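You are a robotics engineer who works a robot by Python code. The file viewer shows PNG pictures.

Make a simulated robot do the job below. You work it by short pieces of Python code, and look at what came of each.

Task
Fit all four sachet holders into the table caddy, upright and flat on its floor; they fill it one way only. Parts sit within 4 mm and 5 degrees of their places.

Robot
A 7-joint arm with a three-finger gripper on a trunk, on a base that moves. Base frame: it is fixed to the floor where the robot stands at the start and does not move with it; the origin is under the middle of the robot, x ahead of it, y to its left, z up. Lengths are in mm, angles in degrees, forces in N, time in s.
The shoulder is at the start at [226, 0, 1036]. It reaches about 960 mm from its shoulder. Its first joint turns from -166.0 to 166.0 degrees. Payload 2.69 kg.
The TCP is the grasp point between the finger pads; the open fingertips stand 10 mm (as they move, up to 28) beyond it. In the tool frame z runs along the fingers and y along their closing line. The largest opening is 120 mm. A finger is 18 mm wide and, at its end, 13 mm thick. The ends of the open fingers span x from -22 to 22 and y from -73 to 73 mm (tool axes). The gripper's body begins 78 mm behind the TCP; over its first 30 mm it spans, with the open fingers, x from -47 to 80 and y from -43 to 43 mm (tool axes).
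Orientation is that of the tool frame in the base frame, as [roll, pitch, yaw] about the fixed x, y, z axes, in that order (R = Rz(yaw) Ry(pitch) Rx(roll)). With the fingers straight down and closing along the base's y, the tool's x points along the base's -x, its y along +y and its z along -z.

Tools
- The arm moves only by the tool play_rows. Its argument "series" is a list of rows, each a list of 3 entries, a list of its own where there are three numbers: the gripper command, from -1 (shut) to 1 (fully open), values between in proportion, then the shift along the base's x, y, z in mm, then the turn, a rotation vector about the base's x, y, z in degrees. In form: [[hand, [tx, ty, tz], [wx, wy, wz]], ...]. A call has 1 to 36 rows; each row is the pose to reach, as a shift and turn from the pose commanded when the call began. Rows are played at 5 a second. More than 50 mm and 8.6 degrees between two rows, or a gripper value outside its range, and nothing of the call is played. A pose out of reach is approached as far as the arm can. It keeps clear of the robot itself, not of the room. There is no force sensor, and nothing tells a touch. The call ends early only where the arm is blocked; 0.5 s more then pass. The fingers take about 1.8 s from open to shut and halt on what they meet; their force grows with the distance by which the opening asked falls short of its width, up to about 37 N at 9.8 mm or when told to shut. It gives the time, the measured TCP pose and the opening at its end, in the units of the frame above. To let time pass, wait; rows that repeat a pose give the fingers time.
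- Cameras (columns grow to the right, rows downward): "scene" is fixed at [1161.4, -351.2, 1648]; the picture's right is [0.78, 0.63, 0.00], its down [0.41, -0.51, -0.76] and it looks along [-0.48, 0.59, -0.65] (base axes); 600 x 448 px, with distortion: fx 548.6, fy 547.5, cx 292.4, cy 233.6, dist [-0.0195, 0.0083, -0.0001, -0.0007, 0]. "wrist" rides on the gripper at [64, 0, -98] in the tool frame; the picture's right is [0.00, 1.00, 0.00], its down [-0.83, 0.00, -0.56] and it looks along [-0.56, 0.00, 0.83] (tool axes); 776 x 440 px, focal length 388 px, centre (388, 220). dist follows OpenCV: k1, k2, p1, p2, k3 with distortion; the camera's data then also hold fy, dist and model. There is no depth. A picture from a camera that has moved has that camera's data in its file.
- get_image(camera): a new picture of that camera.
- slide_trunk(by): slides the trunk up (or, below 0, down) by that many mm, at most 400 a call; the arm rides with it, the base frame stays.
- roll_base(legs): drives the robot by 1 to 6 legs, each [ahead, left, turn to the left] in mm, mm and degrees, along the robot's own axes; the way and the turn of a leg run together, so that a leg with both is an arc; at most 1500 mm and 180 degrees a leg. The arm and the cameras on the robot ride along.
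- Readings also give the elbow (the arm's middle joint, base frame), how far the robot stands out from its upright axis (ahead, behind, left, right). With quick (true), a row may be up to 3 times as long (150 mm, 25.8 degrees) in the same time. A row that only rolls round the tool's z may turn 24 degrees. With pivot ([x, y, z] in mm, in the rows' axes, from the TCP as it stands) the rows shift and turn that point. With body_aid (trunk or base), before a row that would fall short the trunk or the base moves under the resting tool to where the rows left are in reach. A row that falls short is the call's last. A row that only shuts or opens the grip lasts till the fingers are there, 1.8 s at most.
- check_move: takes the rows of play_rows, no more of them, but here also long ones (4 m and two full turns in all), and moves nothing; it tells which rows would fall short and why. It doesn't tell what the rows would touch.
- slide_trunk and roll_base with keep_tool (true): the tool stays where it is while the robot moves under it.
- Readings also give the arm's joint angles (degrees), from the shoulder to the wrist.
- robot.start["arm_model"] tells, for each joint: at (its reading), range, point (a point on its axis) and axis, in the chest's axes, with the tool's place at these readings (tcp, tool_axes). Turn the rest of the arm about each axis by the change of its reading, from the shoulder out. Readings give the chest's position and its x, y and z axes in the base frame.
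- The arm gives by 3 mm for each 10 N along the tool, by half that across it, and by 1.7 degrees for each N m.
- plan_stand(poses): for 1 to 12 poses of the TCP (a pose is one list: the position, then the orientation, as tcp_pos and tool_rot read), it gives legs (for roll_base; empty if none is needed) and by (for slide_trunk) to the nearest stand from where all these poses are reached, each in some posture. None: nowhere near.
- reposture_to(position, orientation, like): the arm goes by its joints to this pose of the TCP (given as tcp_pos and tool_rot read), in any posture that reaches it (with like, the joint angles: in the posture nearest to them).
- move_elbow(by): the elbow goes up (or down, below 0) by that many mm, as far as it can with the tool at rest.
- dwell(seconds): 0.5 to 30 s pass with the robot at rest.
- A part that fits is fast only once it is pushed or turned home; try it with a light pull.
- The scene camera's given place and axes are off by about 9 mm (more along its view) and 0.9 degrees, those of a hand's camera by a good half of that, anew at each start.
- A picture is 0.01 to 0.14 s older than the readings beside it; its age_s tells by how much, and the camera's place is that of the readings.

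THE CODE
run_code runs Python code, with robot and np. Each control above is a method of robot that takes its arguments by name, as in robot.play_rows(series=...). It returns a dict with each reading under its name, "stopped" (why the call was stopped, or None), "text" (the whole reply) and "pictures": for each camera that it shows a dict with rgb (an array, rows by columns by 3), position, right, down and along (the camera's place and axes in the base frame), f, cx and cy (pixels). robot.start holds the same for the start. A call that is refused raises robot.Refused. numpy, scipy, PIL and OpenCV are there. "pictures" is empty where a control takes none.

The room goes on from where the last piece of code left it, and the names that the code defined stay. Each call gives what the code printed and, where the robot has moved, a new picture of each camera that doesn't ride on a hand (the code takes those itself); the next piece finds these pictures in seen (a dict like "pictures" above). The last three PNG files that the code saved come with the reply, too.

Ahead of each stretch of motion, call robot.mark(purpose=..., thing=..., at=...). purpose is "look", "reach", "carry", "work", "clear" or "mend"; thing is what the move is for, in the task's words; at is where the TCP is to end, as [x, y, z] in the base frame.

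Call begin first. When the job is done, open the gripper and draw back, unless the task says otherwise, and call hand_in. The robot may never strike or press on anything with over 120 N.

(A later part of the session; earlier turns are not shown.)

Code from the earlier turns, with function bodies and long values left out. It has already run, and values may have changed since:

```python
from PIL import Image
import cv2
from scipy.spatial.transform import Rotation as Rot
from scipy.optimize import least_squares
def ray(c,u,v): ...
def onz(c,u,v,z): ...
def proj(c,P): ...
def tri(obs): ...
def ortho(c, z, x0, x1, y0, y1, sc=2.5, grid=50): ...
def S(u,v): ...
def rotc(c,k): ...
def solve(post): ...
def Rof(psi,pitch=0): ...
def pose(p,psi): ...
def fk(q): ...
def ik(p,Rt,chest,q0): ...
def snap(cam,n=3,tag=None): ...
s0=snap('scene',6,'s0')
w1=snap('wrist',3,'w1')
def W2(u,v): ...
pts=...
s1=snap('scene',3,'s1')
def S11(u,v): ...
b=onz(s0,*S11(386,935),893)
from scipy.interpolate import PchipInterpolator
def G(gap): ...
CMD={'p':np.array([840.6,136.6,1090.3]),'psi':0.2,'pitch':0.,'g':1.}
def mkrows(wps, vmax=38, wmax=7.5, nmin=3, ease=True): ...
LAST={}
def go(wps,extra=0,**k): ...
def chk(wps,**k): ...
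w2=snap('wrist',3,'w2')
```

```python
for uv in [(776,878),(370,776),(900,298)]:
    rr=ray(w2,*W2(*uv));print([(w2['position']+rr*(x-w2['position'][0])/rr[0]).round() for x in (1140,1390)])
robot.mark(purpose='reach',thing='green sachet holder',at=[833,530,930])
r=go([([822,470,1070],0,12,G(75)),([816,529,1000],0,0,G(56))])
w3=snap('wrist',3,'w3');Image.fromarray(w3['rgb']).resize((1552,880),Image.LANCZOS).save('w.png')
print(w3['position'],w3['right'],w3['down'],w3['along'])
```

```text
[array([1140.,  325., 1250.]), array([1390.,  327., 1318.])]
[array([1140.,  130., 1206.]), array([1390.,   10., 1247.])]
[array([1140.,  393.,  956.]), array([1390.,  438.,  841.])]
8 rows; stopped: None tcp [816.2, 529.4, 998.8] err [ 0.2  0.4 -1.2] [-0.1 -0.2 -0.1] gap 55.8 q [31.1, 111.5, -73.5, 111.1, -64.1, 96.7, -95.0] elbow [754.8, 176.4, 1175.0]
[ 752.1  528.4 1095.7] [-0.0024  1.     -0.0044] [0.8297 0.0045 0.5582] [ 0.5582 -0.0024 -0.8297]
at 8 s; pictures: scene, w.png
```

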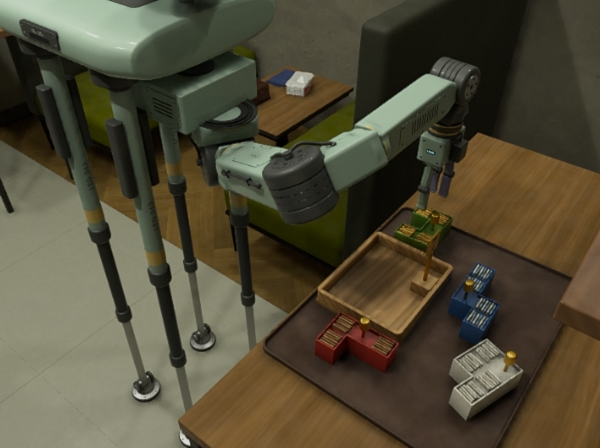

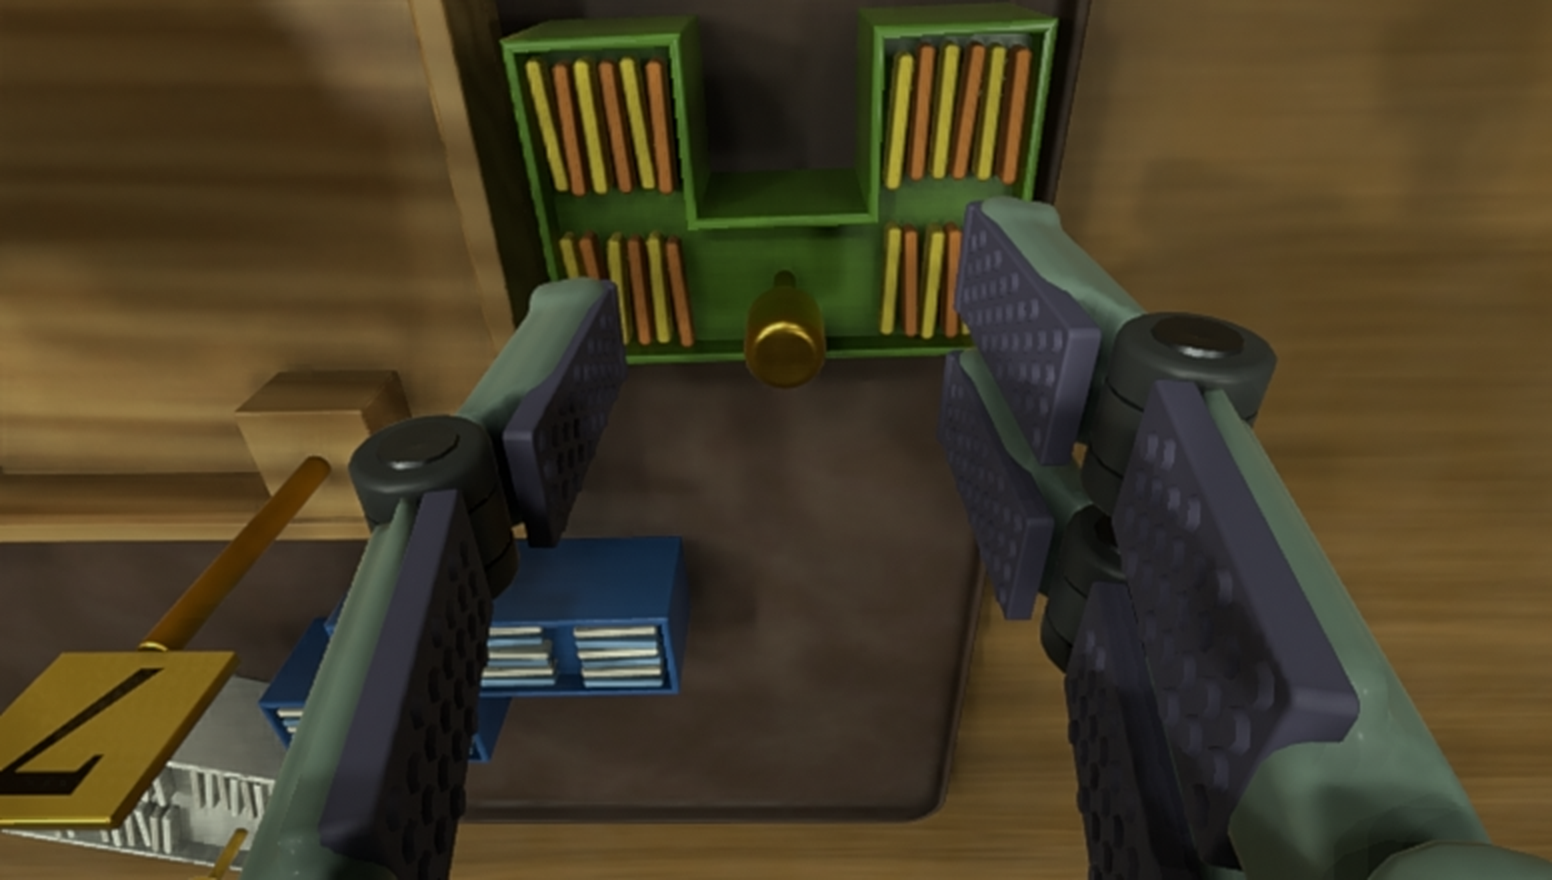

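```python
OUT={'red':[(-1.5,-1.5),(-.5,-1.5),(-.5,-.5),(1.5,-.5),(1.5,.5),(-1.5,.5)],
'green':[(-1.5,-1.5),(.5,-1.5),(.5,1.5),(-1.5,1.5),(-1.5,.5),(-.5,.5),(-.5,-.5),(-1.5,-.5)],
'blue':[(-.5,-.5),(.5,-.5),(.5,-1.5),(1.5,-1.5),(1.5,.5),(.5,.5),(.5,2.5),(-.5,2.5)],
'white':[(-1.5,-1.5),(-.5,-1.5),(-.5,-2.5),(.5,-2.5),(.5,.5),(-1.5,.5)]}
INS={}
for n,o in OUT.items():
    o=np.array(o);OUT[n]=o
    d1=o-np.roll(o,1,0);d2=np.roll(o,-1,0)-o
    nl=lambda d:np.c_[-d[:,1],d[:,0]]/np.linalg.norm(d,axis=1)[:,None]
    INS[n]=nl(d1)+nl(d2)
PAR={};SIG={};PRI={}
def addp(k,v,sig):
    PAR[k]=np.atleast_1d(np.array(v,float)).copy();PRI[k]=PAR[k].copy();SIG[k]=np.broadcast_to(np.array(sig,float),PAR[k].shape).copy()
addp('c',40,3);addp('e',1,1.5);addp('h',42,5);addp('zt',858,20);addp('hk',80,10);addp('rk',9,2);addp('hk0',60,10);addp('wt',2,1)
addp('red0',[876,198,0],[30,30,10]);addp('green0',[833,530,0],[30,30,10]);addp('blue0',[974,390,0],[30,30,10]);addp('white0',[1097,285,-18],[30,30,10])
addp('cad',[835,350,0],[30,30,10]);addp('cin',[81,101],5);addp('cw',9,3);addp('zr',35,10);addp('zf',7,6);addp('blk',19,2);addp('zb',35,10)
addp('mount',np.zeros(6),[3,3,3,.35,.35,.35]);addp('smount',np.zeros(6),[5,5,9,.6,.6,.6])
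VIEWS={}
def addview(c,sig=(.4,.12)):
    VIEWS[c['tag']]=c
    if c['cam']=='wrist': addp('v'+c['tag'],np.zeros(6),[sig[0]]*3+[sig[1]]*3)
def camof(tag,P=None):
    P=P or PAR;c=VIEWS[tag]
    if 'R' not in c:
        U,_,Vt=np.linalg.svd(np.c_[c['right'],c['down'],c['along']]);c['R']=U@Vt
    m=P['mount']+P['v'+tag] if c['cam']=='wrist' else P['smount']
    R=c['R']@Rot.from_rotvec(m[3:],degrees=True).as_matrix()
    d={k:c[k] for k in('f','fy','cx','cy','dist','rgb') if k in c}
    d.update(position=np.array(c['position'])+c['R']@m[:3],right=R[:,0],down=R[:,1],along=R[:,2]);d['cx']=c['cx']+CXO;d['cy']=c['cy']+CXO
    return d
CXO=-0.5
def Rz(a): a=np.radians(a);return np.array([[np.cos(a),-np.sin(a),0],[np.sin(a),np.cos(a),0],[0,0,1.]])
def objT(key,P):
    v=P[key]
    if len(v)==3:
        z=P['zt'][0]+(P['zf'][0] if key.endswith('_in') else 0)
        return Rz(v[2]),np.array([v[0],v[1],z])
    return Rot.from_rotvec([v[4],v[5],0],degrees=True).as_matrix()@Rz(v[2]),np.array([v[0],v[1],v[3]])
def pname(key): return next((n for n in OUT if key.startswith(n)),'cad')
def verts(key,P=None):
    P=P or PAR;n=pname(key);V={}
    if n!='cad':
        o=OUT[n]*P['c'][0]+INS[n]*P['e'][0];oi=o+INS[n]*P['wt'][0];h=P['h'][0]
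        for i in range(len(o)):
            V['t%d'%i]=[*o[i],h];V['b%d'%i]=[*o[i],0];V['i%d'%i]=[*oi[i],h]
        V['k']=[0,0,P['hk'][0]];V['k0']=[0,0,P['hk0'][0]]
    else:
        ax,ay=P['cin'];w=P['cw'][0];c=P['c'][0];b=P['blk'][0]
        for i,(sx,sy) in enumerate([(-1,-1),(1,-1),(1,1),(-1,1)]):
            V['i%d'%i]=[sx*ax,sy*ay,P['zr'][0]];V['f%d'%i]=[sx*ax,sy*ay,P['zf'][0]];V['o%d'%i]=[sx*(ax+w),sy*(ay+w),P['zr'][0]]
            V['p%d'%i]=[1.5*c+sx*b,c+sy*b,P['zb'][0]];V['q%d'%i]=[1.5*c+sx*b,c+sy*b,P['zf'][0]]
    R,t=objT(key,P);A=np.array(list(V.values()),float)@R.T+t
    return dict(zip(V,A))
PT={}   # tag -> list of (key,vertex,uv,sigma)
ED={}   # tag -> list of (key,va,vb,uv array,sigma)
CY={}   # tag -> list of (key,side,uv array,sigma)
def addpts(tag,key,d,f=W2,sig=.8): PT.setdefault(tag,[]).extend([(key,k,np.array(f(*v)),sig) for k,v in d.items()])
def undist(c,uv):
    K=np.array([[c['f'],0,c['cx']],[0,c.get('fy',c['f']),c['cy']],[0,0,1.]])
    if 'dist' in c: p=cv2.undistortPoints(uv[None].astype(float),K,np.array(c['dist'],float))[0]
    else: p=(uv-[c['cx'],c['cy']])/c['f']
    return np.c_[p,np.ones(len(p))]@np.array([c['right'],c['down'],c['along']])
def resid(P,tags,detail=False):
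    out=[];vc={};det=[]
    def vv(k):
        if k not in vc: vc[k]=verts(k,P)
        return vc[k]
    for tag in tags:
        c=camof(tag,P)
        for key,v,uv,sg in PT.get(tag,[]):
            r=(proj(c,vv(key)[v])[0]-uv);out.append(r/sg);det.append((tag,key,v,r))
        for key,a,b,uv,sg in ED.get(tag,[]):
            A=vv(key)[a]-c['position'];B=vv(key)[b]-c['position'];n=np.cross(A,B)
            n=n/np.hypot(n@c['right'],n@c['down']);r=undist(c,uv)@n*c['f'];out.append(r/sg);det.append((tag,key,a+b,r))
        for key,uv,sg in CY.get(tag,[]):
            A=vv(key)['k0'];ax=vv(key)['k']-A;ax/=np.linalg.norm(ax);d=undist(c,uv);n=np.cross(d,ax);n/=np.linalg.norm(n,axis=1)[:,None]
            r=(np.abs(n@(A-c['position']))-P['rk'][0])*c['f']/np.linalg.norm(A-c['position']);out.append(r/sg);det.append((tag,key,'cyl',r))
    return det if detail else np.concatenate(out)
COV={}
def fit(keys=None,tags=None):
    tags=tags or list(VIEWS);keys=keys or list(PAR);sz=np.cumsum([0]+[len(PAR[k]) for k in keys])
    def un(x):
        P=dict(PAR);P.update({k:x[a:b] for k,a,b in zip(keys,sz,sz[1:])});return P
    x0=np.concatenate([PAR[k] for k in keys]);pr=np.concatenate([PRI[k] for k in keys]);sg=np.concatenate([SIG[k] for k in keys])
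    def f(x):
        r=resid(un(x),tags);r=np.sign(r)*np.sqrt(4*np.log1p(r*r/4));return np.r_[r,(x-pr)/sg]
    r=least_squares(f,x0,x_scale=np.minimum(sg,1),max_nfev=25,ftol=1e-5)
    sd=np.sqrt(np.diag(np.linalg.inv(r.jac.T@r.jac)))
    for k,a,b in zip(keys,sz,sz[1:]): PAR[k]=r.x[a:b].copy();COV[k]=sd[a:b]
    return r
def show(keys=None):
    for k in keys or PAR: print(k,PAR[k].round(2),'+-',COV.get(k,np.zeros(1)).round(2))
for c in (s0,w1,w2,w3): addview(c)
VIEWS['w1']['objs']=VIEWS['w2']['objs']=VIEWS['w3']['objs']=VIEWS['s0']['objs']=['red0','green0','blue0','white0','cad']
addpts('w1','red0',{'t0':(781,66),'t1':(783,185),'t3':(887,381),'t4':(981,378),'t5':(1021,58),'b0':(779,50),'b5':(990,44),'k':(965,273)})
addpts('w1','white0',{'t0':(1015,543),'t5':(1158,581),'t3':(869,633),'t2':(901,584),'b0':(995,488),'b2':(891,525),'b5':(1124,524),'k':(1082,706)})
addpts('w1','cad',{'p0':(1402,227),'q0':(1360,208),'p3':(1505,226),'q3':(1463,207),'i1':(1054,326)})
addpts('w2','white0',{'t0':(603,72),'t5':(778,109),'t4':(733,200),'t3':(504,159),'t2':(505,110),'b2':(511,33),'b5':(778,32),'k':(703,231)})
addpts('w2','blue0',{'t3':(806,94),'t4':(986,90)})
addpts('w3','green0',{'t0':(502,42),'t7':(680,36),'t4':(874,27),'t3':(1057,18),'b7':(697,16),'b4':(859,8),'t6':(697,219),'t5':(868,213),'k':(786,356)})
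addpts('w3','blue0',{'t7':(669,618),'t6':(679,693),'b7':(682,537),'t2':(261,704)})
addpts('w3','cad',{'p0':(236,411),'p3':(362,409),'q0':(278,371),'q3':(397,370)})
addpts('s0','red0',{'t0':(262,637),'t1':(332,680),'t3':(546,708),'t4':(597,655),'t5':(366,530),'b1':(332,738),'b3':(543,768),'k':(458,562)},S)
addpts('s0','white0',{'t0':(813,720),'t5':(948,635),'t3':(886,897),'t4':(1092,762),'b0':(797,775),'b2':(797,888),'b3':(866,960),'k':(1044,697)},S)
addpts('s0','blue0',{'t0':(806,468),'t2':(851,566),'t3':(932,602),'t4':(1000,495),'t6':(982,357),'t7':(912,328),'k':(876,408),'b2':(836,624),'b0':(793,527)},S)
addpts('s0','green0',{'t0':(580,208),'t2':(811,150),'t3':(682,98),'t4':(651,127),'t7':(611,171),'k':(741,140)},S)
addpts('s0','cad',{'i0':(291,437),'i1':(590,606),'i2':(793,348),'i3':(514,221),'p0':(645,403),'q0':(640,441)},S)
r=fit();show()
for d in resid(PAR,list(VIEWS),True):
    if np.abs(d[3]).max()>1: print(d[:3],d[3].round(1))
```

```text
c [40.] +- [0.15]
e [0.85] +- [0.11]
h [42.23] +- [0.47]
zt [864.57] +- [1.87]
hk [76.98] +- [0.68]
rk [9.] +- [2.]
hk0 [60.] +- [10.]
wt [2.] +- [1.]
red0 [875.88 195.97   2.16] +- [1.76 2.74 0.24]
green0 [832.93 528.55   2.08] +- [1.8  2.78 0.22]
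blue0 [974.65 390.75   2.06] +- [1.82 2.8  0.27]
white0 [1097.27  284.17  -18.22] +- [1.9  2.82 0.27]
cad [832.81 345.48   1.05] +- [1.82 2.82 0.31]
cin [ 80.62 100.88] +- [0.8 0.7]
cw [9.] +- [3.]
zr [33.6] +- [1.24]
zf [11.29] +- [0.82]
blk [19.07] +- [0.21]
zb [35.11] +- [0.76]
mount [-0.76  0.37  4.23  0.25 -0.32  0.13] +- [2.71 1.94 1.39 0.15 0.16 0.12]
smount [ 3.18 -3.5  -8.36  0.07 -0.31 -0.04] +- [3.58 3.35 3.98 0.17 0.2  0.18]
vw1 [ 0.05 -0.05  0.14  0.07  0.01  0.02] +- [0.39 0.38 0.38 0.1  0.1  0.1 ]
vw2 [-0.09  0.09 -0.02 -0.05 -0.05 -0.02] +- [0.38 0.39 0.39 0.11 0.1  0.11]
vw3 [ 0.03 -0.03 -0.05  0.01  0.    0.02] +- [0.39 0.38 0.38 0.1  0.11 0.11]
('s0', 'red0', 't1') [ 1.1 -0. ]
('s0', 'red0', 't3') [1.1 0.7]
('s0', 'white0', 't0') [ 0.6 -1.4]
('s0', 'blue0', 't2') [ 0.3 -1.1]
('s0', 'green0', 't4') [-0.3  1.1]
('s0', 'cad', 'i1') [-0.3 -1.1]
('w1', 'white0', 't3') [ 1.5 -0.2]
('w1', 'white0', 't2') [ 0.4 -1.5]
('w1', 'cad', 'q3') [-2.3 -0.1]
('w2', 'white0', 'k') [0.7 1.7]
at 8 s; pictures: none, as the robot has not moved
```

```python
def crop(c,box,k,name):
    im=Image.fromarray((np.clip(c['rgbf']/255,0,1)**.7*255).astype(np.uint8)).crop(box);im=im.resize((im.width*k,im.height*k),Image.BICUBIC);im.save(name)
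crop(w3,(250,90,560,320),5,'a.png')
A=Image.fromarray((np.clip(w1['rgbf']/255,0,1)**.7*255).astype(np.uint8))
im=Image.new('RGB',(1500,1150));im.paste(A.crop((60,100,210,330)).resize((750,1150),Image.BICUBIC),(0,0));im.paste(A.crop((560,100,710,330)).resize((750,1150),Image.BICUBIC),(750,0));im.save('b.png')
```

```text
at 8 s; pictures: a.png, b.png
```

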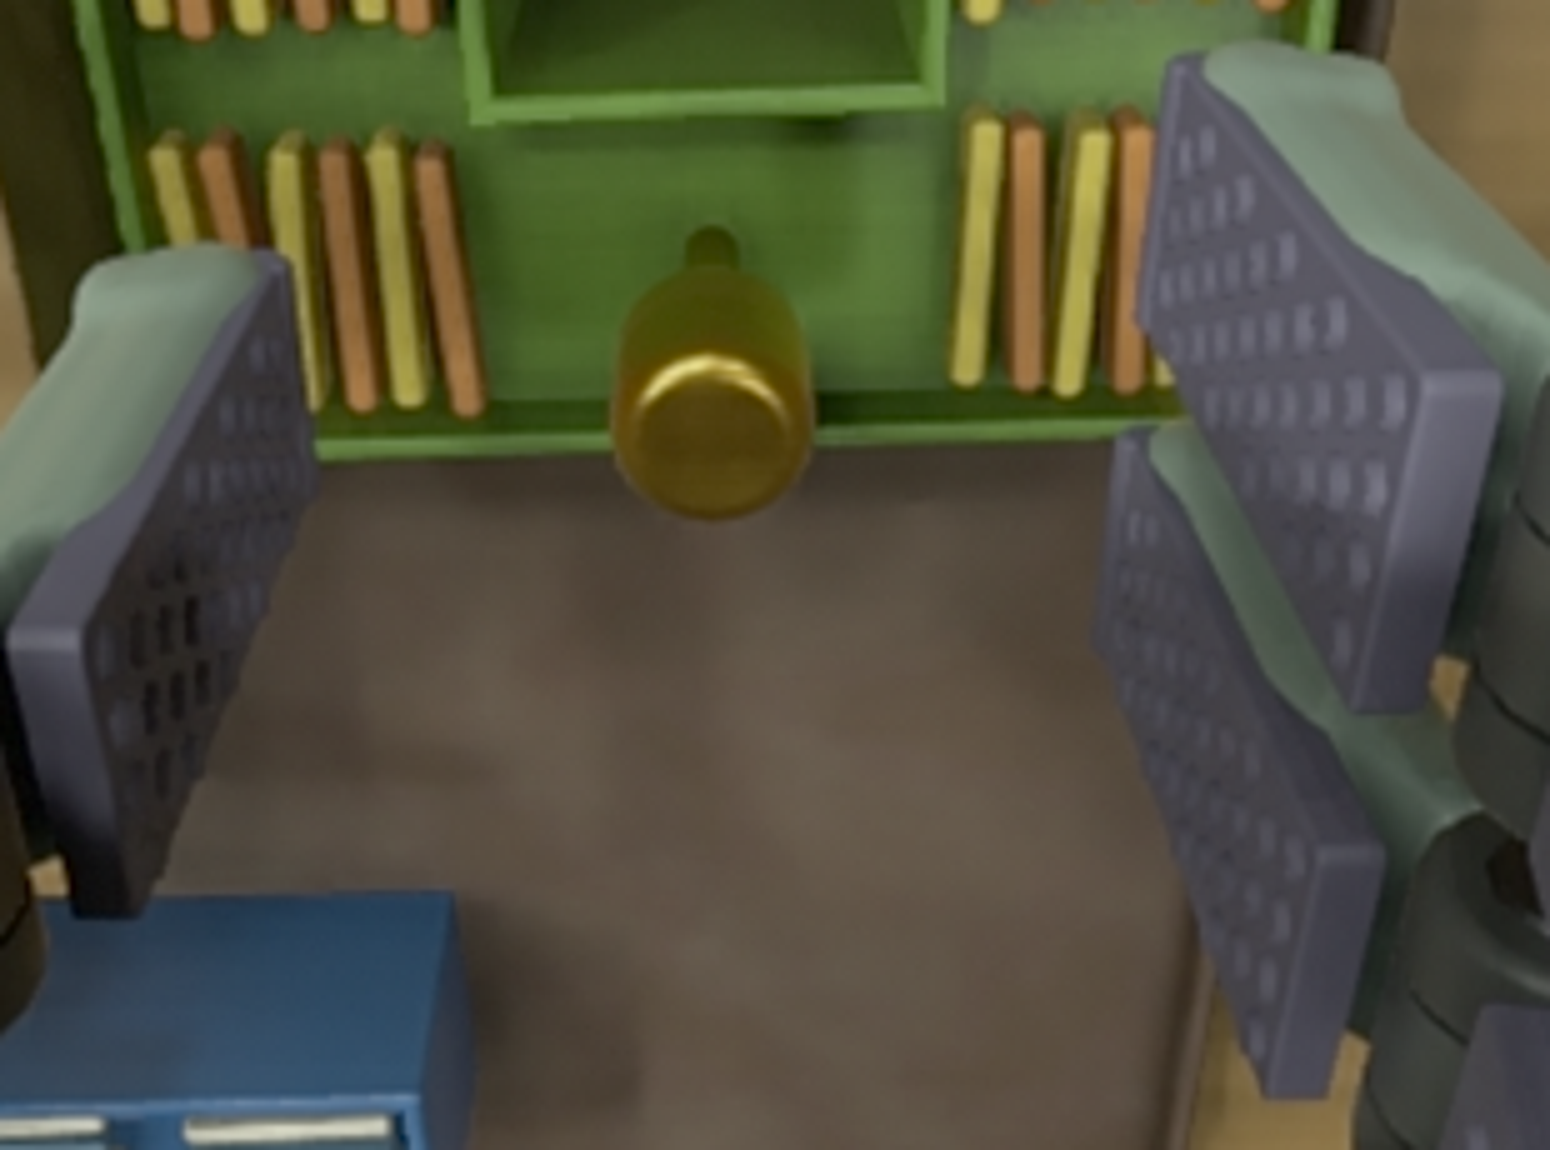

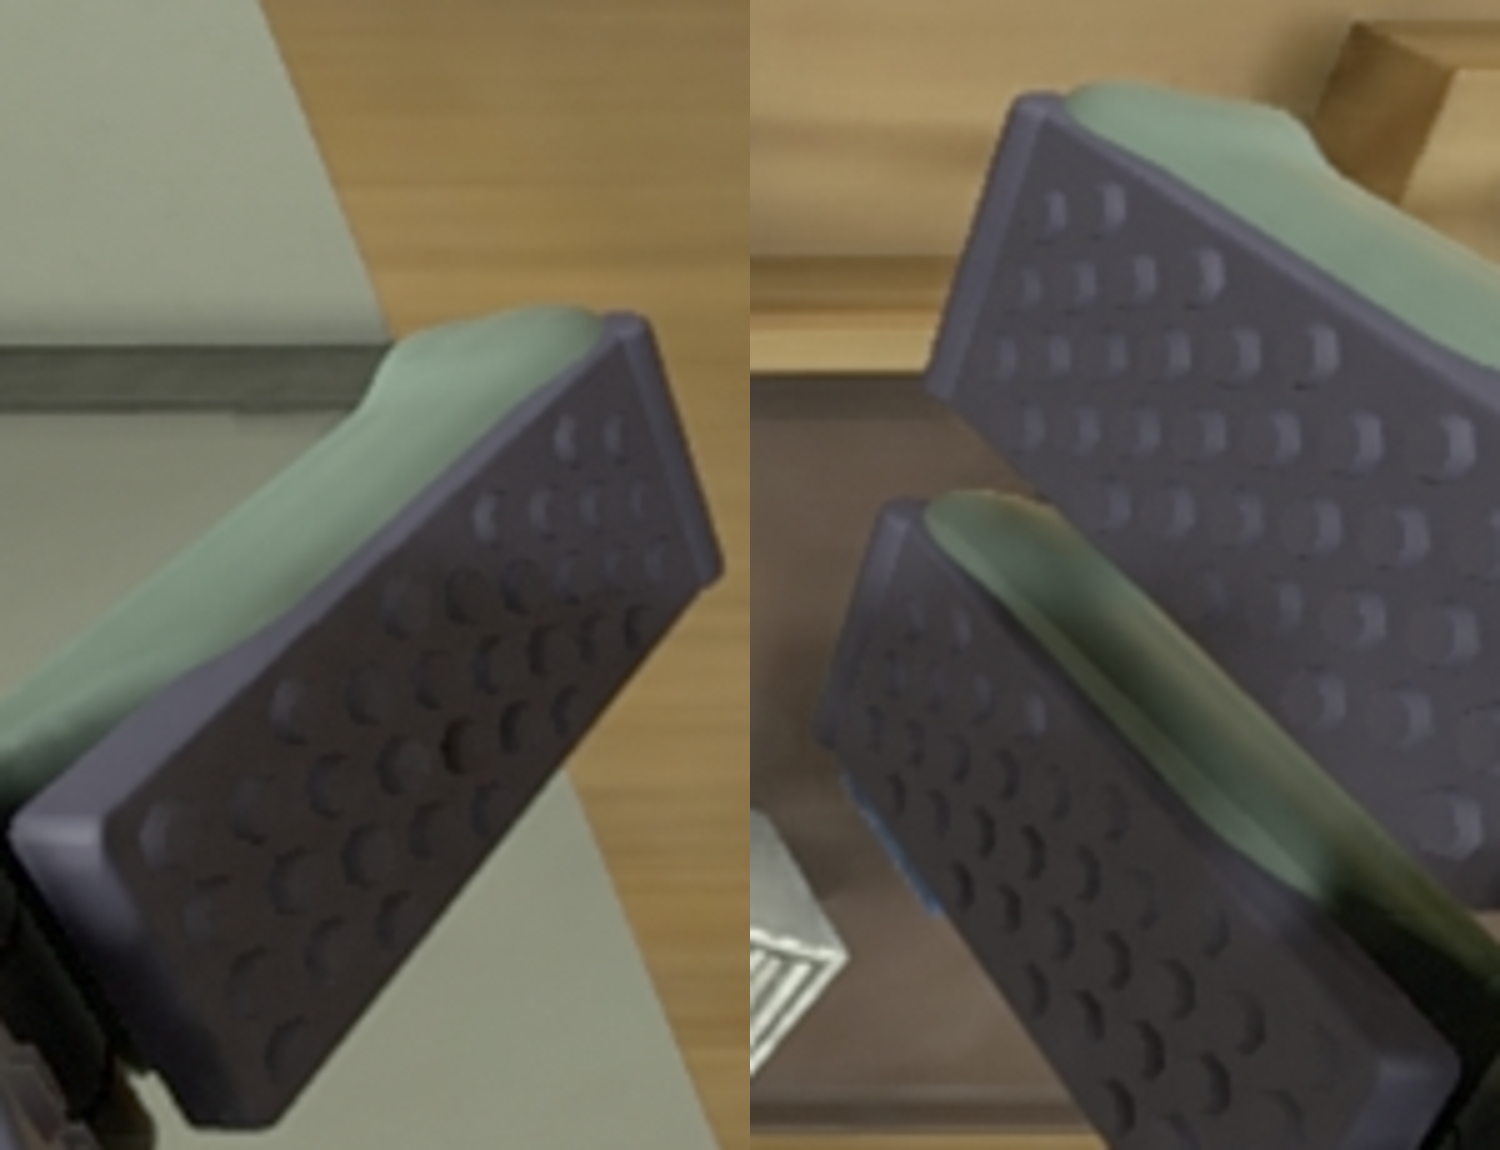

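```python
def CF(x0,y0,k,ox=0): return lambda u,v:np.array([x0+(u-ox+.5)/k-.5,y0+(v+.5)/k-.5])
fa=CF(250,90,5);fl=CF(60,100,5);fr=CF(560,100,5,750)
FP=[(0,0,1,1,fa(288,258)),(0,0,-1,1,fa(318,485)),(0,0,1,0,fa(82,632)),(0,0,-1,0,fa(137,915)),
(0,1,1,1,fa(1168,60)),(0,1,-1,1,fa(1138,322)),(0,1,1,0,fa(1418,376)),(0,1,-1,0,fa(1352,712)),
(0,-1,1,1,fa(1116,432)),(0,-1,-1,1,fa(1094,640)),(0,-1,1,0,fa(1314,848)),(0,-1,-1,0,fa(1268,1095)),
(1,0,1,1,fl(645,316)),(1,0,-1,1,fl(724,578)),(1,0,1,0,fl(103,822)),(1,0,-1,0,fl(272,1128)),
(1,1,1,1,fr(1018,95)),(1,1,-1,1,fr(925,388)),(1,-1,1,1,fr(884,505)),(1,-1,-1,1,fr(815,735))]
ang=np.arctan2(.5565,.8309)
RC=np.c_[[0,1,0],[-np.cos(ang),0,-np.sin(ang)],[-np.sin(ang),0,np.cos(ang)]];PC=np.array([64,0,-98.])
def toolcam(P=None):
    m=(P or PAR)['mount'];R=RC@Rot.from_rotvec(m[3:],degrees=True).as_matrix()
    return dict(position=PC+RC@m[:3],right=R[:,0],down=R[:,1],along=R[:,2],f=387.6,cx=388+CXO,cy=220+CXO)
addp('fing',[8.7,13,25,10,40,0.3,0.3],[.5,1,6,.5,10,.7,.7])
def fres(P):
    a,d,z0,z1,L,dy0,dy1=P['fing'];c=toolcam(P);out=[]
    for gi,fi,sx,tip,uv in FP:
        y=((55.8,119.9)[gi]/2+(dy0 if tip else dy1))*(1 if fi else -1)
        out.append(proj(c,[fi*d+sx*a,y,(z0,z1)[gi]-(0 if tip else L)])[0]-uv)
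    return np.array(out)
_resid=resid
def resid(P,tags,detail=False):
    r=_resid(P,tags,detail)
    return r if detail else np.r_[r,fres(P).ravel()/1.0]
CY['w3']=[('green0',np.array([fa(612,410),fa(816,410),fa(617,370),fa(811,370)]),.5)]
addpts('w3','green0',{'k':(713,447)},fa,.6)
r=fit();show();print(fres(PAR).round(1).tolist());print(toolcam())
c=camof('w3');V=verts('green0')
im=np.array(Image.open('a.png'))
for z in (52,56,60,64,73,77):
    R,t=objT('green0',PAR);a=np.linspace(0,6.3,60);uv=proj(c,np.c_[PAR['rk']*np.cos(a),PAR['rk']*np.sin(a),0*a+z]@R.T+t)
    print(z,((uv[:,1].min()-90+.5)*5).round(),((uv[:,1].max()-90+.5)*5).round())
```

```text
c [39.96] +- [0.14]
e [0.82] +- [0.11]
h [42.22] +- [0.47]
zt [864.59] +- [1.13]
hk [77.29] +- [0.67]
rk [8.99] +- [0.12]
hk0 [59.91] +- [10.]
wt [2.] +- [1.]
red0 [879.09 195.62   2.16] +- [0.71 0.6  0.23]
green0 [836.23 528.01   2.06] +- [0.61 0.51 0.19]
blue0 [977.67 390.44   2.15] +- [0.99 0.64 0.26]
white0 [1100.13  283.63  -18.23] +- [1.23 0.78 0.25]
cad [836.11 345.06   1.04] +- [0.73 0.71 0.31]
cin [ 80.51 100.87] +- [0.79 0.69]
cw [9.] +- [3.]
zr [33.55] +- [1.23]
zf [11.11] +- [0.8]
blk [19.06] +- [0.21]
zb [34.89] +- [0.74]
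mount [-0.91  3.07  6.54  0.34 -0.38  0.09] +- [0.27 0.38 0.61 0.13 0.12 0.07]
smount [ 3.91 -2.26 -8.88  0.04 -0.23 -0.08] +- [3.39 3.13 3.49 0.17 0.18 0.17]
vw1 [0.05 0.04 0.02 0.01 0.04 0.05] +- [0.39 0.37 0.38 0.09 0.1  0.1 ]
vw2 [-0.06 -0.09 -0.02  0.05 -0.03  0.  ] +- [0.38 0.38 0.39 0.09 0.09 0.1 ]
vw3 [-0.    0.   -0.06 -0.03 -0.02  0.01] +- [0.39 0.37 0.38 0.1  0.1  0.11]
fing [ 8.78 12.96 27.1   9.85 45.67  0.38  1.99] +- [0.08 0.11 0.57 0.48 0.36 0.23 0.2 ]
[[0.1, -0.1], [0.0, 1.1], [-0.2, 0.1], [0.9, 0.5], [0.2, -0.3], [-0.7, -0.5], [0.8, -0.1], [-0.9, -0.2], [0.8, -0.3], [-0.3, 0.3], [0.6, -0.1], [-1.3, 0.0], [-0.2, 1.0], [-0.1, -1.2], [-0.5, 0.1], [0.8, -0.0], [-0.1, 0.9], [-0.1, -0.4], [0.4, 0.3], [-0.4, -0.8]]
{'position': array([ 57.81587294,  -0.90874134, -94.27653721]), 'right': array([-0.00493477,  0.99997729,  0.00458945]), 'down': array([-0.83419481, -0.00158567, -0.55146759]), 'along': array([-0.55144779, -0.00654986,  0.83418369]), 'f': 387.6, 'cx': 387.5, 'cy': 219.5}
52 233.0 403.0
56 249.0 422.0
60 265.0 440.0
64 283.0 460.0
73 324.0 506.0
77 344.0 528.0
at 8 s; pictures: none, as the robot has not moved
```

```python
from scipy.ndimage import map_coordinates,gaussian_filter
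from matplotlib.path import Path
```

```text
Traceback (most recent call last):
  File "code14", line 3, in <module>
    from matplotlib.path import Path
ModuleNotFoundError: No module named 'matplotlib'
at 8 s; pictures: none, as the robot has not moved
```

```python
RECT={'red':[(-1.5,-.5,1.5,.5),(-1.5,-1.5,-.5,.5)],'green':[(-.5,-1.5,.5,1.5),(-1.5,-1.5,.5,-.5),(-1.5,.5,.5,1.5)],'blue':[(-.5,-.5,.5,2.5),(-.5,-.5,1.5,.5),(.5,-1.5,1.5,.5)],'white':[(-.5,-2.5,.5,.5),(-1.5,-1.5,.5,.5)]}
def boxes(key):
    n=pname(key);c=PAR['c'][0];e=PAR['e'][0];h=PAR['h'][0]
    if n!='cad': return [([a*c+e,b*c+e,0],[a2*c-e,b2*c-e,h]) for a,b,a2,b2 in RECT[n]]+[([-10,-10,57],[10,10,79]),([-3.5,-3.5,h],[3.5,3.5,60])]
    ax,ay=PAR['cin'];w=PAR['cw'][0];zr=PAR['zr'][0];b=PAR['blk'][0]
    return [([-ax-w,-ay-w,0],[-ax,ay+w,zr]),([ax,-ay-w,0],[ax+w,ay+w,zr]),([-ax,-ay-w,0],[ax,-ay,zr]),([-ax,ay,0],[ax,ay+w,zr]),([60-b,40-b,0],[60+b,40+b,PAR['zb'][0]]),([54,34,35],[66,46,110]),([55,13,100],[65,67,150])]
def occluded(c,X,objs):
    occ=np.zeros(len(X),bool)
    for key in objs:
        R,t=objT(key,PAR);o=(X-t)@R;d=(c['position']-X)@R;d=d/np.linalg.norm(d,axis=1)[:,None];d[np.abs(d)<1e-9]=1e-9
        for lo,hi in boxes(key):
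            t1=(np.array(lo)+.15-o)/d;t2=(np.array(hi)-.15-o)/d
            tn=np.minimum(t1,t2).max(1);tf=np.maximum(t1,t2).min(1);occ|=(tf>np.maximum(tn,0))
    return occ
def polymask(polys,k=2,grow=4):
    m=np.zeros((440,776),np.uint8)
    for p in polys: cv2.fillPoly(m,[(np.array(p)/k).round().astype(np.int32)],1)
    return cv2.dilate(m,np.ones((2*grow+1,)*2,np.uint8))>0
MASK={120:polymask([[(0,505),(90,500),(275,335),(378,320),(412,430),(230,655),(185,680),(268,880),(0,880)],[(1225,235),(1335,240),(1552,375),(1552,880),(1300,880),(1350,730),(1310,730),(1142,494),(1175,398),(1188,356)]]),
56:polymask([[(245,880),(365,520),(350,450),(460,410),(533,285),(615,280),(630,375),(555,548),(515,560),(490,630),(450,880)],[(965,200),(1060,203),(1145,310),(1275,345),(1260,430),(1552,880),(1090,880),(1040,640),(1005,620),(935,437),(945,350),(953,305)]])}
w1['mask']=w2['mask']=MASK[120];w3['mask']=MASK[56]
def edgelist(key,c):
    n=pname(key);V=verts(key);E=[]
    if n!='cad':
        N=len(OUT[n]);R,t=objT(key,PAR);fac=[]
        for i in range(N):
            a,b=V['t%d'%i],V['t%d'%((i+1)%N)];nn=np.cross(b-a,R[:,2]);v=c['position']-(a+b)/2;fac.append(nn@v/np.linalg.norm(nn)/np.linalg.norm(v))
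        for i in range(N):
            j=(i+1)%N
            if fac[i]<-.02: E.append(('t%d'%i,'t%d'%j,1))
            elif fac[i]>.08: E.append(('b%d'%i,'b%d'%j,1.5));E.append(('t%d'%i,'t%d'%j,3))
            if fac[i-1]*fac[i]<0 and max(fac[i-1],fac[i])>.08: E.append(('t%d'%i,'b%d'%i,1.5))
    else:
        for i in range(4):
            j=(i+1)%4
            E+=[('i%d'%i,'i%d'%j,1.5),('o%d'%i,'o%d'%j,1.5),('f%d'%i,'f%d'%j,2),('p%d'%i,'p%d'%j,1.5),('q%d'%i,'q%d'%j,2),('p%d'%i,'q%d'%i,2)]
    return V,E
def findedges(tag,win=2.,objs=None,thr=2.0):
    v=VIEWS[tag];c=camof(tag);img=255*(np.clip(v['rgbf'],1,255)/255)**.7;img=gaussian_filter(img,(.5,.5,0));H,W=img.shape[:2];out=[]
    for key in objs or v['objs']:
        V,E=edgelist(key,c)
        for a,b,wgt in E:
            A,B=V[a],V[b];L=np.linalg.norm(B-A);m=(9 if a[0]=='o' else 2.5)/L
            if min((A-c['position'])@c['along'],(B-c['position'])@c['along'])<20: continue
            pl=np.linalg.norm(np.diff(proj(c,[A,B]),axis=0));n=int(min(pl/5,30))
            if n<2: continue
            tt=np.linspace(m,1-m,n);X=A+np.outer(tt,B-A);uv=proj(c,X);d=proj(c,X+(B-A)/L*.1)-uv;d/=np.linalg.norm(d,axis=1)[:,None];nr=np.c_[-d[:,1],d[:,0]]
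            ok=(uv[:,0]>4)&(uv[:,0]<W-5)&(uv[:,1]>4)&(uv[:,1]<H-5)&~occluded(c,X,v['objs'])
            ss=np.arange(-win-1,win+1.01,.25);pts=[]
            for p,dd,nn in zip(uv[ok],d[ok],nr[ok]):
                if 'mask' in v and v['mask'][int(p[1]),int(p[0])]: continue
                Gd=p[None,None]+ss[:,None,None]*nn+np.arange(-2,2.1)[None,:,None]*dd
                pr=np.stack([map_coordinates(img[...,k],[Gd[...,1],Gd[...,0]],order=1,mode='nearest').mean(1) for k in range(3)],1)
                g=np.linalg.norm(pr[4:]-pr[:-4],axis=1);sx=ss[2:-2]
                pk=[i for i in range(1,len(g)-1) if g[i]>=g[i-1] and g[i]>g[i+1] and g[i]>thr*3 and abs(sx[i])<=win]
                if not pk: continue
                i=max(pk,key=lambda i:g[i]*np.exp(-.5*(sx[i]/(win*.6))**2))
                lo,hi=max(i-3,0),min(i+4,len(g));ww=np.clip(g[lo:hi]-.7*g[i],0,None)
                pts.append(p+nn*(ww@sx[lo:hi])/ww.sum())
            if len(pts)>=2: out.append((key,a,b,np.array(pts),.3*wgt*np.sqrt(max(len(pts)/2,1))))
    ED[tag]=[e for e in ED.get(tag,[]) if objs and e[0] not in objs]+out
def overlay(tag,name,k=2,box=None,pts=True):
    v=VIEWS[tag];c=camof(tag);im=(np.clip(v['rgbf']/255,0,1)**.7*255).astype(np.uint8);im=cv2.resize(im,None,fx=k,fy=k,interpolation=cv2.INTER_CUBIC)
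    for key in v['objs']:
        V,E=edgelist(key,c)
        for a,b,_ in E:
            X=V[a]+np.outer(np.linspace(0,1,int(np.linalg.norm(V[b]-V[a])/1.5)+2),V[b]-V[a]);X=X[((X-c['position'])@c['along']>20)]
            if not len(X): continue
            X=X[~occluded(c,X,v['objs'])]
            if not len(X): continue
            for p in (proj(c,X)+.5)*k:
                if 0<=p[0]<im.shape[1] and 0<=p[1]<im.shape[0]: im[int(p[1]),int(p[0])]=(0,255,255)
    if pts:
        for e in ED.get(tag,[]):
            for p in (e[3]+.5)*k: cv2.circle(im,(int(p[0]),int(p[1])),1,(255,0,255),-1)
    im=Image.fromarray(im)
    if box: im=im.crop([b*k for b in box])
    im.save(name)
for t in PT: PT[t]=[(a,b,c_,d*1.5) for a,b,c_,d in PT[t]]
for it in range(2):
    for t in VIEWS: findedges(t,2.5 if it==0 else 1.75)
    fit()
show()
overlay('w1','a.png',3,(330,0,776,380));overlay('w3','b.png',2);overlay('s0','c.png',5,(300,190,540,430))
```

```text
c [40.09] +- [0.1]
e [0.76] +- [0.05]
h [43.12] +- [0.23]
zt [863.65] +- [0.93]
hk [78.22] +- [0.68]
rk [8.99] +- [0.13]
hk0 [59.08] +- [9.99]
wt [2.] +- [1.]
red0 [878.45 195.42   1.87] +- [0.58 0.47 0.15]
green0 [835.87 528.07   1.72] +- [0.54 0.47 0.12]
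blue0 [976.6  389.73   1.89] +- [0.78 0.44 0.14]
white0 [1099.17  282.83  -18.46] +- [1.03 0.57 0.17]
cad [835.61 344.65   0.91] +- [0.55 0.38 0.15]
cin [ 80.29 101.46] +- [0.41 0.26]
cw [8.4] +- [0.17]
zr [35.5] +- [0.55]
zf [10.97] +- [0.44]
blk [19.2] +- [0.09]
zb [36.38] +- [0.39]
mount [-0.85  3.42  6.53  0.53 -0.41  0.14] +- [0.2  0.33 0.59 0.09 0.09 0.07]
smount [ 2.15  0.58 -8.54  0.24 -0.15  0.05] +- [2.84 2.65 2.95 0.14 0.15 0.14]
vw1 [0.09 0.04 0.34 0.08 0.02 0.08] +- [0.39 0.36 0.35 0.08 0.09 0.08]
vw2 [-0.2  -0.08  0.03  0.06 -0.07 -0.04] +- [0.37 0.37 0.36 0.09 0.08 0.08]
vw3 [ 0.11 -0.03 -0.42 -0.06  0.02  0.09] +- [0.39 0.36 0.34 0.08 0.09 0.08]
fing [ 8.77 12.94 27.14  9.89 45.78  0.41  1.96] +- [0.08 0.11 0.56 0.47 0.34 0.23 0.2 ]
at 8 s; pictures: a.png, b.png, c.png
```

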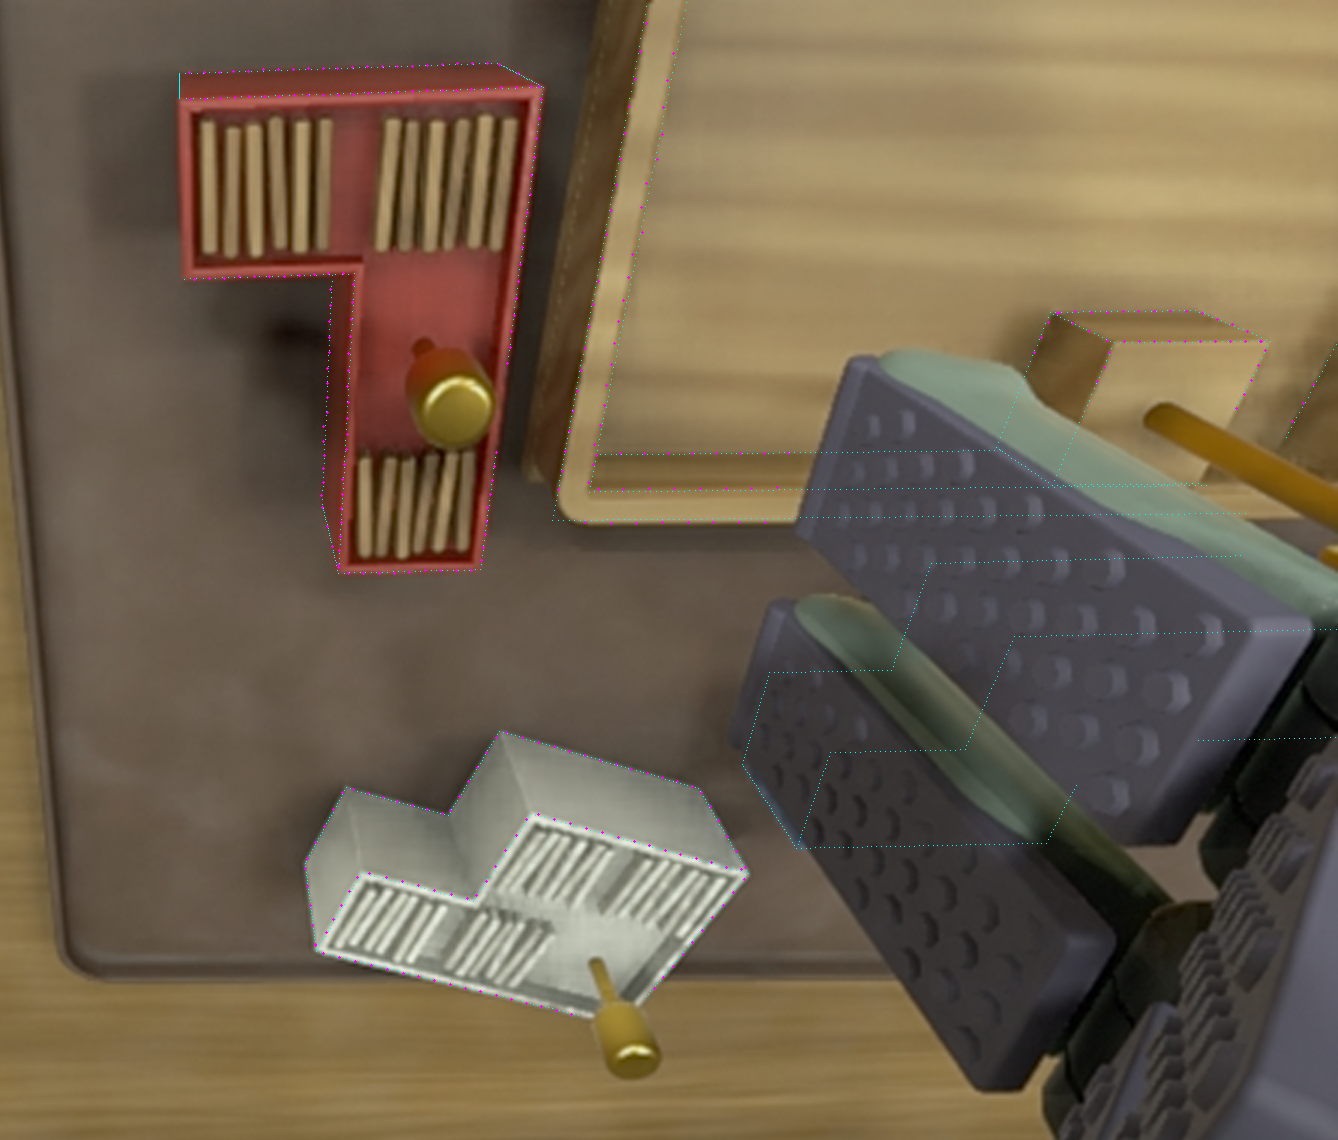

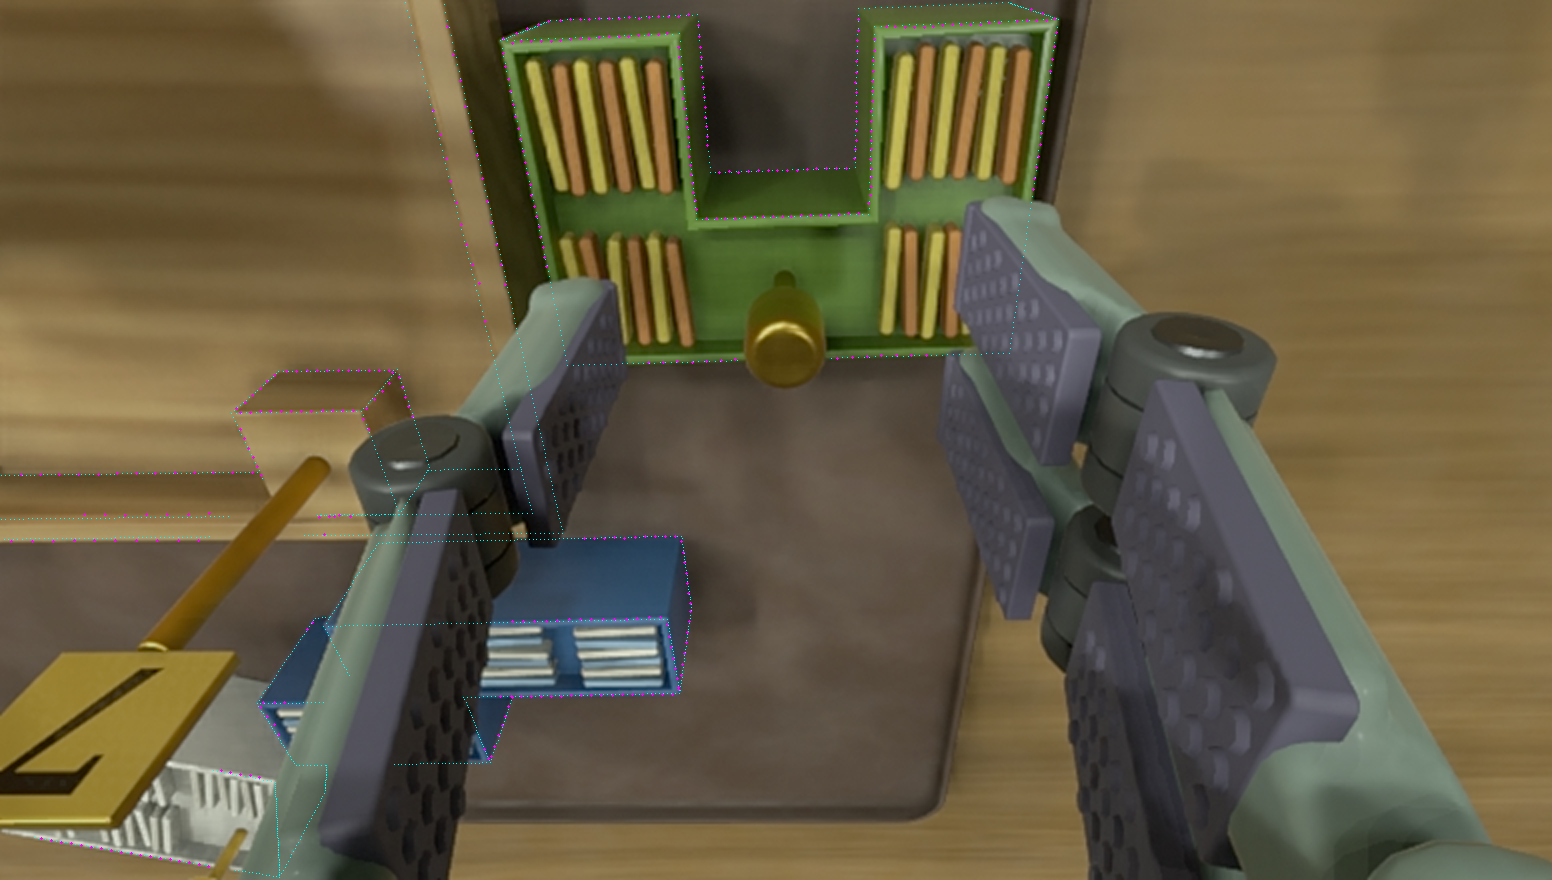

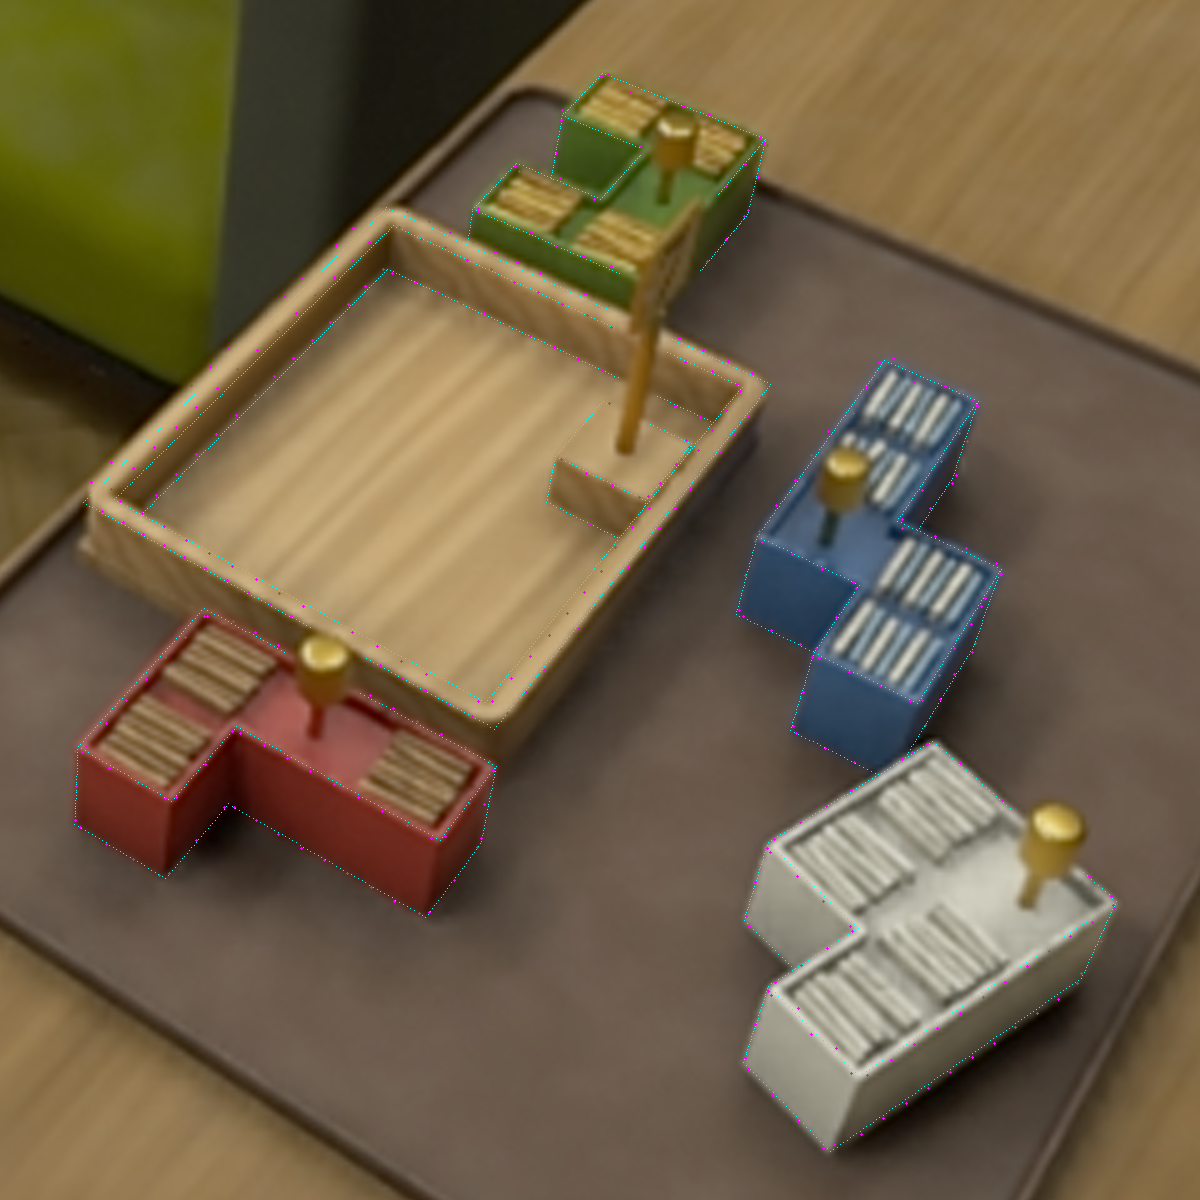

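```python
def toolof(tag,P=None):
    c=camof(tag,P);t=toolcam(P);Rw=np.c_[c['right'],c['down'],c['along']];Rt=np.c_[t['right'],t['down'],t['along']];R=Rw@Rt.T
    return c['position']-R@t['position'],R
def toolerr(tag,cmd=None):
    cmd=cmd or VIEWS[tag]['cmd'];p,R=toolof(tag)
    return (p-cmd['p']).round(2),(Rot.from_matrix(R)*Rof(cmd['psi'],cmd['pitch']).inv()).as_rotvec(degrees=True).round(2)
w1['cmd']=dict(p=np.array([840.6,136.6,1090.3]),psi=.2,pitch=0);w2['cmd']=dict(p=np.array([850,320,1110.]),psi=0,pitch=42);w3['cmd']=dict(CMD)
for t in('w1','w2','w3'): print(t,toolerr(t))
def wsnap(tag,objs,mask=None,n=4):
    c=snap('wrist',n,tag);c['cmd']=dict(CMD);c['objs']=list(objs);c['read']=dict(LAST)
    if mask is not None: c['mask']=mask
    addview(c);return c
robot.mark(purpose='reach',thing='green sachet holder',at=[836,528,943])
r=go([([834,528,975],1.5,0,G(44)),([835.9,528,943],1.7,0,G(36))],vmax=25)
w4=wsnap('w4',['red0','green0','blue0','white0','cad']);overlay('w4','a.png',2);print(toolerr('w4'))
```

```text
w1 (array([ 1.27, -1.3 ,  0.32]), array([0.04, 0.03, 0.29]))
w2 (array([ 1.63,  1.9 , -0.24]), array([-0.29,  0.03,  0.37]))
w3 (array([ 0.14, -0.73, -1.78]), array([-0.19, -0.18,  0.07]))
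4 rows; stopped: None tcp [836.3, 528.6, 942.9] err [ 0.4  0.6 -0.1] [-0.2  -0.11  0.2 ] gap 35.6 q [30.5, 106.9, -79.5, 112.0, -70.5, 93.2, -98.1] elbow [762.9, 176.5, 1151.7]
(array([-0.12,  0.14, -1.19]), array([-0.11, -0.01,  0.47]))
at 9 s; pictures: scene, a.png
```

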